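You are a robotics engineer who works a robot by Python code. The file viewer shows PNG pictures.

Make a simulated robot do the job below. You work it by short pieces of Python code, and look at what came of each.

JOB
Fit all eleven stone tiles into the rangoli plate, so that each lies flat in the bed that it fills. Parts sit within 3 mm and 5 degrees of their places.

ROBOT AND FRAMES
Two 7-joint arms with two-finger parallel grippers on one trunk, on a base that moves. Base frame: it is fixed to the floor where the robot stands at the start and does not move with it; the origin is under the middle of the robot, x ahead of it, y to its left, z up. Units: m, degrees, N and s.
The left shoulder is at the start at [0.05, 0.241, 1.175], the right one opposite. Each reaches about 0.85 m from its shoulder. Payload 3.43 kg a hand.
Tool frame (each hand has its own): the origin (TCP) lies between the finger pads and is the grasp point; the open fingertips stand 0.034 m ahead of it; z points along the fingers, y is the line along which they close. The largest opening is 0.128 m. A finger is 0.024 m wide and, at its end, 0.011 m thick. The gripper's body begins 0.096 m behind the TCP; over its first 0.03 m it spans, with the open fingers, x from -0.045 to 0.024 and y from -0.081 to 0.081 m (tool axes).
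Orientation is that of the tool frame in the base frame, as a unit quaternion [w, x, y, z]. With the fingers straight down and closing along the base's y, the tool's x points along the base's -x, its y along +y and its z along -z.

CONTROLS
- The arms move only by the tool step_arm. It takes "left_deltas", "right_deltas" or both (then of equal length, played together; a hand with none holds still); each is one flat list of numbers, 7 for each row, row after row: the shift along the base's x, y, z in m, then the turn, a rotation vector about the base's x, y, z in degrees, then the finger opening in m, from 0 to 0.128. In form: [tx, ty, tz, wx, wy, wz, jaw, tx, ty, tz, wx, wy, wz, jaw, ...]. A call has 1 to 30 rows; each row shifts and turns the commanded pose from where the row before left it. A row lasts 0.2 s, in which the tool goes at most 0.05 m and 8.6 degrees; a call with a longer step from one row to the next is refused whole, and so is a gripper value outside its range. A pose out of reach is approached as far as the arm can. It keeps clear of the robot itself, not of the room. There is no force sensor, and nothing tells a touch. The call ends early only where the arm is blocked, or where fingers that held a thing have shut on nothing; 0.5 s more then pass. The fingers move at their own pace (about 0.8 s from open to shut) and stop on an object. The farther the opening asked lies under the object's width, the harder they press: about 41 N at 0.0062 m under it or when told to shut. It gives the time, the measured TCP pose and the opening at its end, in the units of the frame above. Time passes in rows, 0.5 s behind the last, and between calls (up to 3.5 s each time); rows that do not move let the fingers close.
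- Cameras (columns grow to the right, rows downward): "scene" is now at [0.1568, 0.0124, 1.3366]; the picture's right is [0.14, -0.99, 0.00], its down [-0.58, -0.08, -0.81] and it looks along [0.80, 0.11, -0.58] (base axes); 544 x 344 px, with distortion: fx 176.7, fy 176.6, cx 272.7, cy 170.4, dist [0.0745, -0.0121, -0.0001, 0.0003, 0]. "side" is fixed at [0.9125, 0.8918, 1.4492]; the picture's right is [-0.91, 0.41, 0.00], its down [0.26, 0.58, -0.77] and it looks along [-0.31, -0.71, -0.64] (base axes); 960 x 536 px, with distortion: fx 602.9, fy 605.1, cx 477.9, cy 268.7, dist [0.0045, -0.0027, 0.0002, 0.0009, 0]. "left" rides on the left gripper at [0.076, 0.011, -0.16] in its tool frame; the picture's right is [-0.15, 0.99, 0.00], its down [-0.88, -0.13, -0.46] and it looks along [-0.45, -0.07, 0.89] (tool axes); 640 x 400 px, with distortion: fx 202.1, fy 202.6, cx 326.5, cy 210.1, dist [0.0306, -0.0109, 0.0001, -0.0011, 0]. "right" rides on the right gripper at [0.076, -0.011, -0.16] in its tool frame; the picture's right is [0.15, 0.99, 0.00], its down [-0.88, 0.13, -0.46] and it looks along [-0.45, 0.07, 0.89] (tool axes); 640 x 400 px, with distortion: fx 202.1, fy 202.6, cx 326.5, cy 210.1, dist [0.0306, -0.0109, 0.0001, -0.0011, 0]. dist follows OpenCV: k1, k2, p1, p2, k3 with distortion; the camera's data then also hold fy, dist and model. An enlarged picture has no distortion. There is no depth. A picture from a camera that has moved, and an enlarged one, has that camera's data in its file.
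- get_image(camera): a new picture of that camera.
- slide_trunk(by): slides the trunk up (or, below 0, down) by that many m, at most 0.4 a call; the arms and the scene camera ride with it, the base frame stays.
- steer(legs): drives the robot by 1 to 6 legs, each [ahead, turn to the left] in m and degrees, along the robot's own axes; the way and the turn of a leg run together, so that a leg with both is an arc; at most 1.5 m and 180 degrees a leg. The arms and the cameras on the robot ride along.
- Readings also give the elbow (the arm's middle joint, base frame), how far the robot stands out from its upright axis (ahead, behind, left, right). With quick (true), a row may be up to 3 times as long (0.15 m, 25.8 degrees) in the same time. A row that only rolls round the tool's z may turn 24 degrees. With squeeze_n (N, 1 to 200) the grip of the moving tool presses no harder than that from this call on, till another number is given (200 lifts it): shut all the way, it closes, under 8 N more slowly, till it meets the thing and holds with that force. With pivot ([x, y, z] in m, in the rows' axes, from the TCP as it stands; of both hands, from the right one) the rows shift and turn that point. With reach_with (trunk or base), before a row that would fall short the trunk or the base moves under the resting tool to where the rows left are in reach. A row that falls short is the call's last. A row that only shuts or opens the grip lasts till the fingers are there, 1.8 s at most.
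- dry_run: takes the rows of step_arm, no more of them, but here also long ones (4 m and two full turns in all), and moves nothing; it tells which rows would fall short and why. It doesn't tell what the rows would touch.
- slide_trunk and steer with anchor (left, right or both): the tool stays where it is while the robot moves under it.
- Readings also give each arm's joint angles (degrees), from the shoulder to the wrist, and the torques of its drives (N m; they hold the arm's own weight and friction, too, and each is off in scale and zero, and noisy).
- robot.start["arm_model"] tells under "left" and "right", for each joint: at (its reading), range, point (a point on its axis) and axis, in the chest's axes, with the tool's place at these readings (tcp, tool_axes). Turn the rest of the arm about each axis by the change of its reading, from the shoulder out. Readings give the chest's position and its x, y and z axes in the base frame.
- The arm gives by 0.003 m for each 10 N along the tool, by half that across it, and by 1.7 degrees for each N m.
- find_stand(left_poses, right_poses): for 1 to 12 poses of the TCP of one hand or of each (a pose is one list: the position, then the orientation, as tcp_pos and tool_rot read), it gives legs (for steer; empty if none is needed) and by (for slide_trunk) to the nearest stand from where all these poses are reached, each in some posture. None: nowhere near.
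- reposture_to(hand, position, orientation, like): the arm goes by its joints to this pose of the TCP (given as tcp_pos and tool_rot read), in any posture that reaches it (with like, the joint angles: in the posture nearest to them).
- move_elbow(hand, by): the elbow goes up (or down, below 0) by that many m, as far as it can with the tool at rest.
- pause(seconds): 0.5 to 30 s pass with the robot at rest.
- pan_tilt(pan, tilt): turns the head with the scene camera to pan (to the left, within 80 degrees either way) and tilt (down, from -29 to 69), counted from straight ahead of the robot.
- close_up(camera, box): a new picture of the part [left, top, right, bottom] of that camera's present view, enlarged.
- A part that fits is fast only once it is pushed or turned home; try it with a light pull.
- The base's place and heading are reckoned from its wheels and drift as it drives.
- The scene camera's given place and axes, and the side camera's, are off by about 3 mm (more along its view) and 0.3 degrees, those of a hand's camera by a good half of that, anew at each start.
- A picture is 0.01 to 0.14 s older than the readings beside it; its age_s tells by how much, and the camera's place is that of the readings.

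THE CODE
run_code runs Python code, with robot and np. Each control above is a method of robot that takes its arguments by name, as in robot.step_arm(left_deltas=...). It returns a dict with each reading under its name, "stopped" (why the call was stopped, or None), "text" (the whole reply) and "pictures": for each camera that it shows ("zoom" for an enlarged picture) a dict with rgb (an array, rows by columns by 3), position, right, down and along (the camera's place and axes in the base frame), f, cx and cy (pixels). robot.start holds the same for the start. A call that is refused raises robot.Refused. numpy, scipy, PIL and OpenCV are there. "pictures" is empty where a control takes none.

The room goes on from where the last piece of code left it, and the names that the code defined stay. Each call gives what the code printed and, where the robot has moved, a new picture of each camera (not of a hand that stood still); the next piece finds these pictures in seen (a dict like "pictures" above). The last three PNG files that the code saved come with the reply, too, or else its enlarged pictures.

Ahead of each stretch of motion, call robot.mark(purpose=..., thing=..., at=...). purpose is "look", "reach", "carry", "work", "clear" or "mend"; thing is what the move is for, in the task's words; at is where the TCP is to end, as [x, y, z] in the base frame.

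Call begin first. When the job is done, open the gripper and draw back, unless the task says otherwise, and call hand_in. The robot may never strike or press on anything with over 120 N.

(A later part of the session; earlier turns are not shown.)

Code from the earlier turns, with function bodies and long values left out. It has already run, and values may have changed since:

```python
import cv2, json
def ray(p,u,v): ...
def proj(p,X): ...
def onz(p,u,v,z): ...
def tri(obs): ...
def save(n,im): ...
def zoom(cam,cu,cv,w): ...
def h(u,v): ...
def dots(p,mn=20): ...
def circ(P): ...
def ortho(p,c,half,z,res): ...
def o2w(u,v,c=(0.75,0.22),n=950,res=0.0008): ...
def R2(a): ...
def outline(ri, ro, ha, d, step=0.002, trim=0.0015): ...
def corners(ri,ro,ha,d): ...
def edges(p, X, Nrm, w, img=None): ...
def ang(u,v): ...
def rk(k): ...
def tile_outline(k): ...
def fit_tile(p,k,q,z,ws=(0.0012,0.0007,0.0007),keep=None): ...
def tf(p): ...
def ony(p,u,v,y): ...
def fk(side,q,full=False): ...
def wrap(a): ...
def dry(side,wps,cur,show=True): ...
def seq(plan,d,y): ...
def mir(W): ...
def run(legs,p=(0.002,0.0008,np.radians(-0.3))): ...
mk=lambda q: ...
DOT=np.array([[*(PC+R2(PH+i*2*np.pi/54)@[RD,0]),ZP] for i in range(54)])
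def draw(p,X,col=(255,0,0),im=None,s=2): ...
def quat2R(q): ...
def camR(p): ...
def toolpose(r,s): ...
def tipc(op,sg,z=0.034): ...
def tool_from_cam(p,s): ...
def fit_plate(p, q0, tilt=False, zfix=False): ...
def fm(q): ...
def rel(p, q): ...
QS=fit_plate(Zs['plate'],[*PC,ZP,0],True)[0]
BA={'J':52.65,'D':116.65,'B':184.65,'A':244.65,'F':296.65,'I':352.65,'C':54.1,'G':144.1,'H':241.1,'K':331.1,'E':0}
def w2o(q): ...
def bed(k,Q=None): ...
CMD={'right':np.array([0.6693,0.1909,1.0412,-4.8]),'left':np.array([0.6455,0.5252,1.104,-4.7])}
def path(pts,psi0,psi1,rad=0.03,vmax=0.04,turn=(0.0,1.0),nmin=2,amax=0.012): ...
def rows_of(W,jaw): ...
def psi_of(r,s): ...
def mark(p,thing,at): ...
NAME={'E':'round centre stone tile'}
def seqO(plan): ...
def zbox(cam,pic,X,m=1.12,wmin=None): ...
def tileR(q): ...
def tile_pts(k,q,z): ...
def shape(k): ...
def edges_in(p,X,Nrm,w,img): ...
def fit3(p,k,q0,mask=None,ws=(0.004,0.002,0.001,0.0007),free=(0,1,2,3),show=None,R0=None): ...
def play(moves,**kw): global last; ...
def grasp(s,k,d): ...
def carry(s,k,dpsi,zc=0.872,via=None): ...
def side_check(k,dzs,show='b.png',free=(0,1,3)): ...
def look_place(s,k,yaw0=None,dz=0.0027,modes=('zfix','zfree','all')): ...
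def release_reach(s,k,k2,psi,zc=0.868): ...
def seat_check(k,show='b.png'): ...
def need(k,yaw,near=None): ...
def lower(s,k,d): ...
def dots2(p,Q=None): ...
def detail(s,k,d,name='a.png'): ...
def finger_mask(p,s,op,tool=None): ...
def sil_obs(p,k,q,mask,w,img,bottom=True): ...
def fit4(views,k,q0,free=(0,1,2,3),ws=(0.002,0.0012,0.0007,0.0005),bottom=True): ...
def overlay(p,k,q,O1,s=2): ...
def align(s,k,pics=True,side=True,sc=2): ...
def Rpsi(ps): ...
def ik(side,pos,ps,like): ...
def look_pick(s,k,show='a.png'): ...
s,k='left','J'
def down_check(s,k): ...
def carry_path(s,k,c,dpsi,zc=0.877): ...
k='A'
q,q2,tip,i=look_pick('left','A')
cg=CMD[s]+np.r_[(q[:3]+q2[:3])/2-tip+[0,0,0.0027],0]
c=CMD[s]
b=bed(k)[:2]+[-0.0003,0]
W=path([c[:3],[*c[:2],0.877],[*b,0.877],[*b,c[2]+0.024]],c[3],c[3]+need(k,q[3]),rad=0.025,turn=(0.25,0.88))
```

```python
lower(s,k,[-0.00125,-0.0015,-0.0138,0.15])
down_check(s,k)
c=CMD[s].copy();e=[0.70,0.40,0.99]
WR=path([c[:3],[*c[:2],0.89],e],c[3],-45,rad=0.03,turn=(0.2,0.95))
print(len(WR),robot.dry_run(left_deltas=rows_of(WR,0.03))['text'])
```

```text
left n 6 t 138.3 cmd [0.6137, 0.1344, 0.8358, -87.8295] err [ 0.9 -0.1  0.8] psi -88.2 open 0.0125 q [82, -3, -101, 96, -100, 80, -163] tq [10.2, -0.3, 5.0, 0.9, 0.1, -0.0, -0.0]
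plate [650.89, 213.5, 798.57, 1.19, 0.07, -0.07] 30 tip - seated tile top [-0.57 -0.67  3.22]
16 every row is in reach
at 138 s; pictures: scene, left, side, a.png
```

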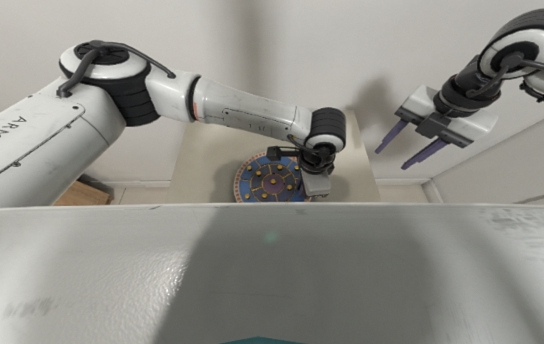

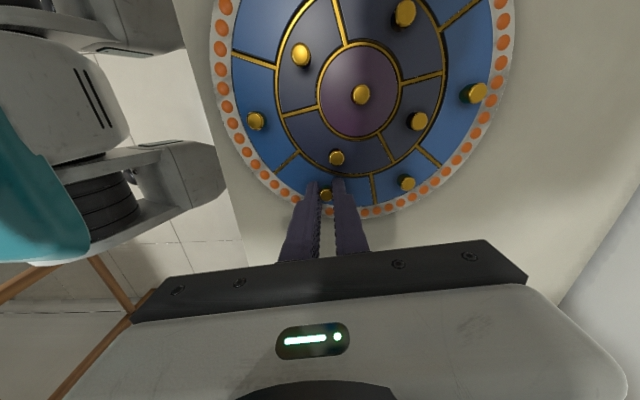

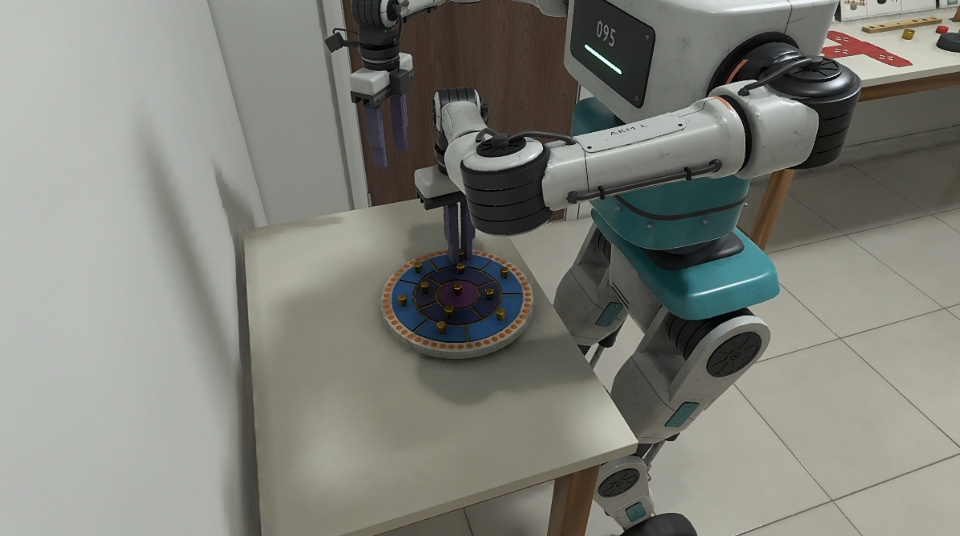

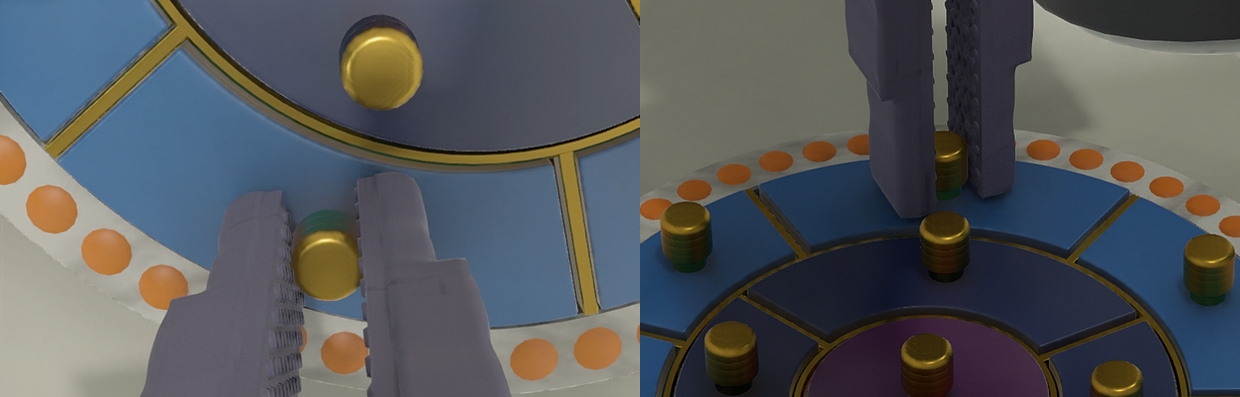

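```python
c=CMD[s].copy();e=[0.665,0.33,1.045]
WR=path([c[:3],[*c[:2],0.89],e],c[3],-50,rad=0.03,turn=(0.25,0.95))
t=robot.dry_run(left_deltas=rows_of(WR,0.03))['text'];print(t);assert 'every row' in t
mark('clear',NAME['A'],e)
play({s:(np.array([c,c]),0.022)})
play({s:(WR,np.where(np.arange(1,len(WR))>np.argmax(WR[:,2]>c[2]+0.025),0.128,0.022))})
FS=zoom('side',457,300,175);FL=zbox('left',robot.get_image(camera='left')['pictures']['left'],DOT,1.12)
save('a.png',FS['rgb']);save('b.png',cv2.resize(FL['rgb'],None,fx=2,fy=2,interpolation=cv2.INTER_CUBIC))
Qf,n,e_=fit_plate(FS,QS,True);print('plate now',fm(Qf),n,'start',fm(QS))
for k in BA: seat_check(k,None)
```

```text
every row is in reach
left n 1 t 139.1 cmd [0.6137, 0.1344, 0.8358, -87.8295] err [ 0.9  0.6 -0.8] psi -88.1 open 0.0215 q [82, -3, -101, 96, -100, 80, -163] tq [11.4, -0.9, 5.8, 1.0, -0.0, 0.0, 0.0]
left n 13 t 142.0 cmd [0.665, 0.33, 1.045, -50.0] err [ 1.3 -1.6 -0.1] psi -50.3 open 0.1279 q [101, 34, -81, 117, -75, 99, -141] tq [11.3, -0.2, 4.9, -1.4, 0.0, 0.1, -0.1]
plate now [650.49, 220.65, 802.09, -0.02, -0.03, 0.04] 45 start [650.52, 220.64, 802.13, -0.01, -0.03, 0.04]
seat J tile-bed [-0.01 -0.75] yaw -0.34 (87, 0.103, 0.82)
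seat D tile-bed [0.69 0.6 ] yaw -0.17 (94, 0.149, 0.67)
seat B tile-bed [-0.01  0.02] yaw 0.04 (90, 0.063, 0.98)
seat A tile-bed [-1.07 -0.14] yaw 0.01 (90, 0.037, 0.91)
seat F tile-bed [-0.46 -0.3 ] yaw -0.30 (85, 0.07, 0.85)
seat I tile-bed [ 0.72 -0.51] yaw -0.17 (97, 0.156, 0.89)
seat C tile-bed [0.33 0.33] yaw 0.07 (88, 0.085, 0.95)
seat G tile-bed [-0.23 -0.28] yaw -0.22 (97, 0.099, 0.85)
seat H tile-bed [ 0.02 -0.19] yaw -0.09 (92, 0.045, 0.98)
seat K tile-bed [-0.29 -0.44] yaw 0.06 (93, 0.104, 0.9)
seat E tile-bed [-0.73 -0.  ] yaw 0.00 (100, 0.061, 0.9)
at 142 s; pictures: scene, left, side, a.png, b.png
```

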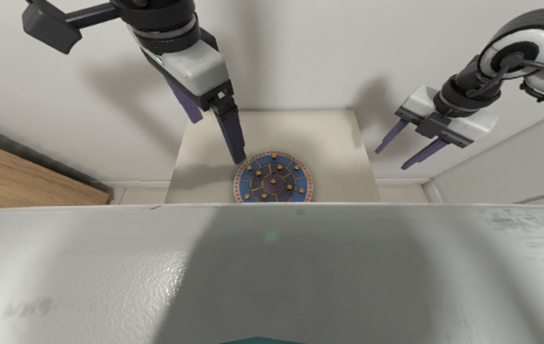

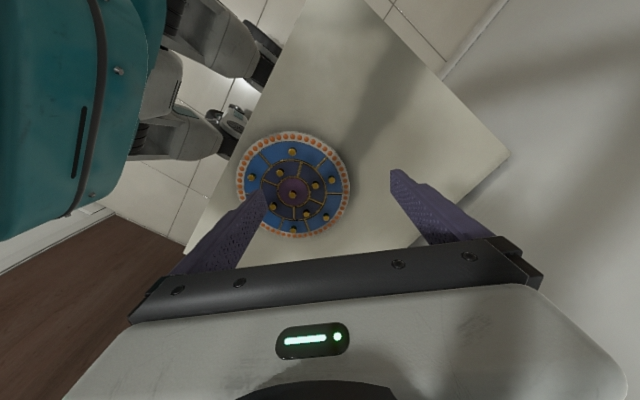

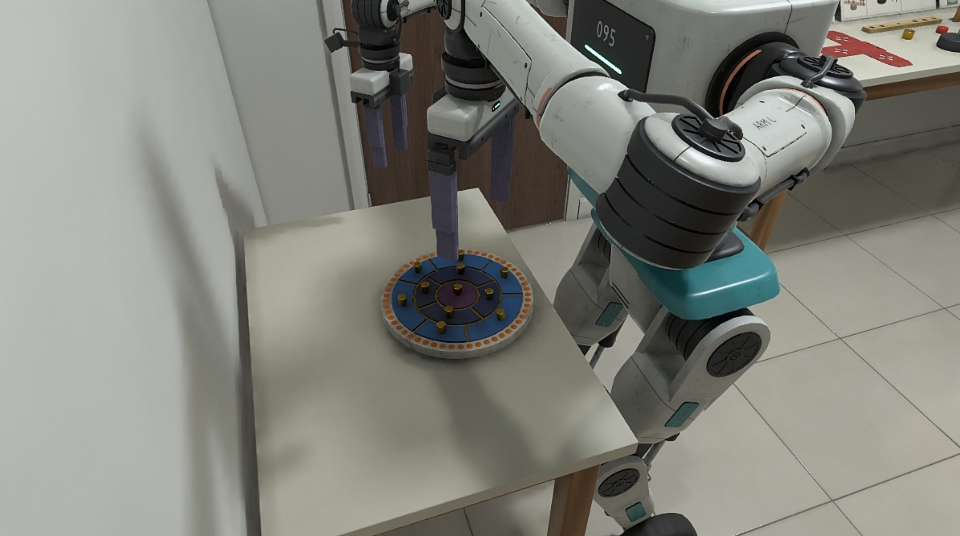

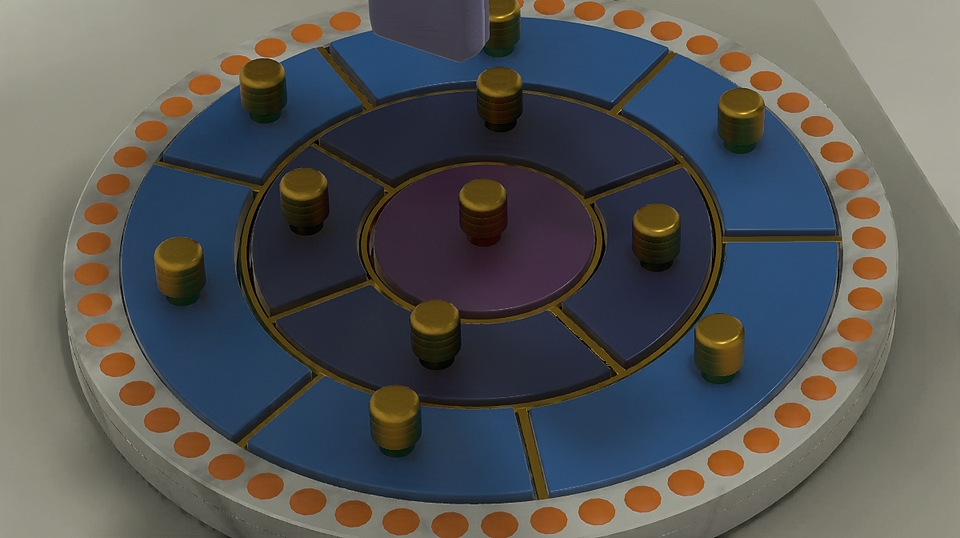

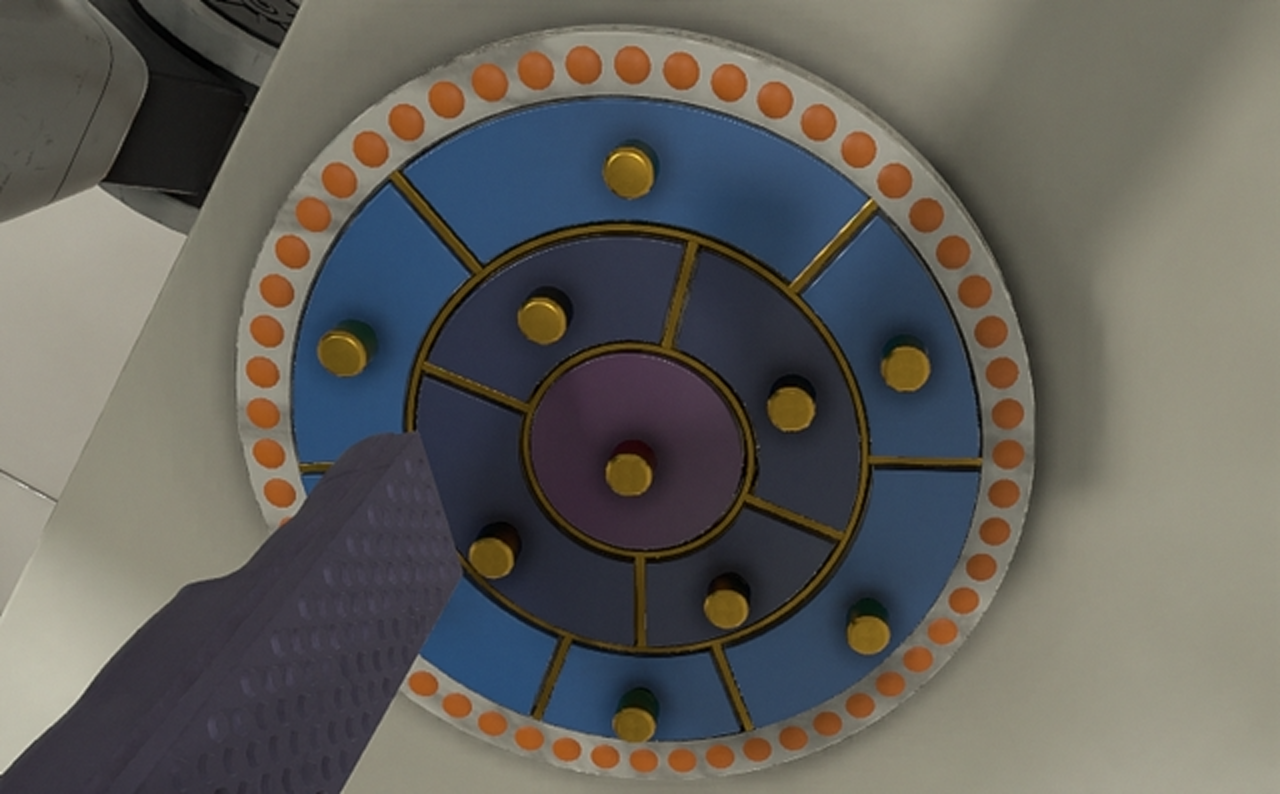

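Request:
hand_in()

```text
Handed in.
```

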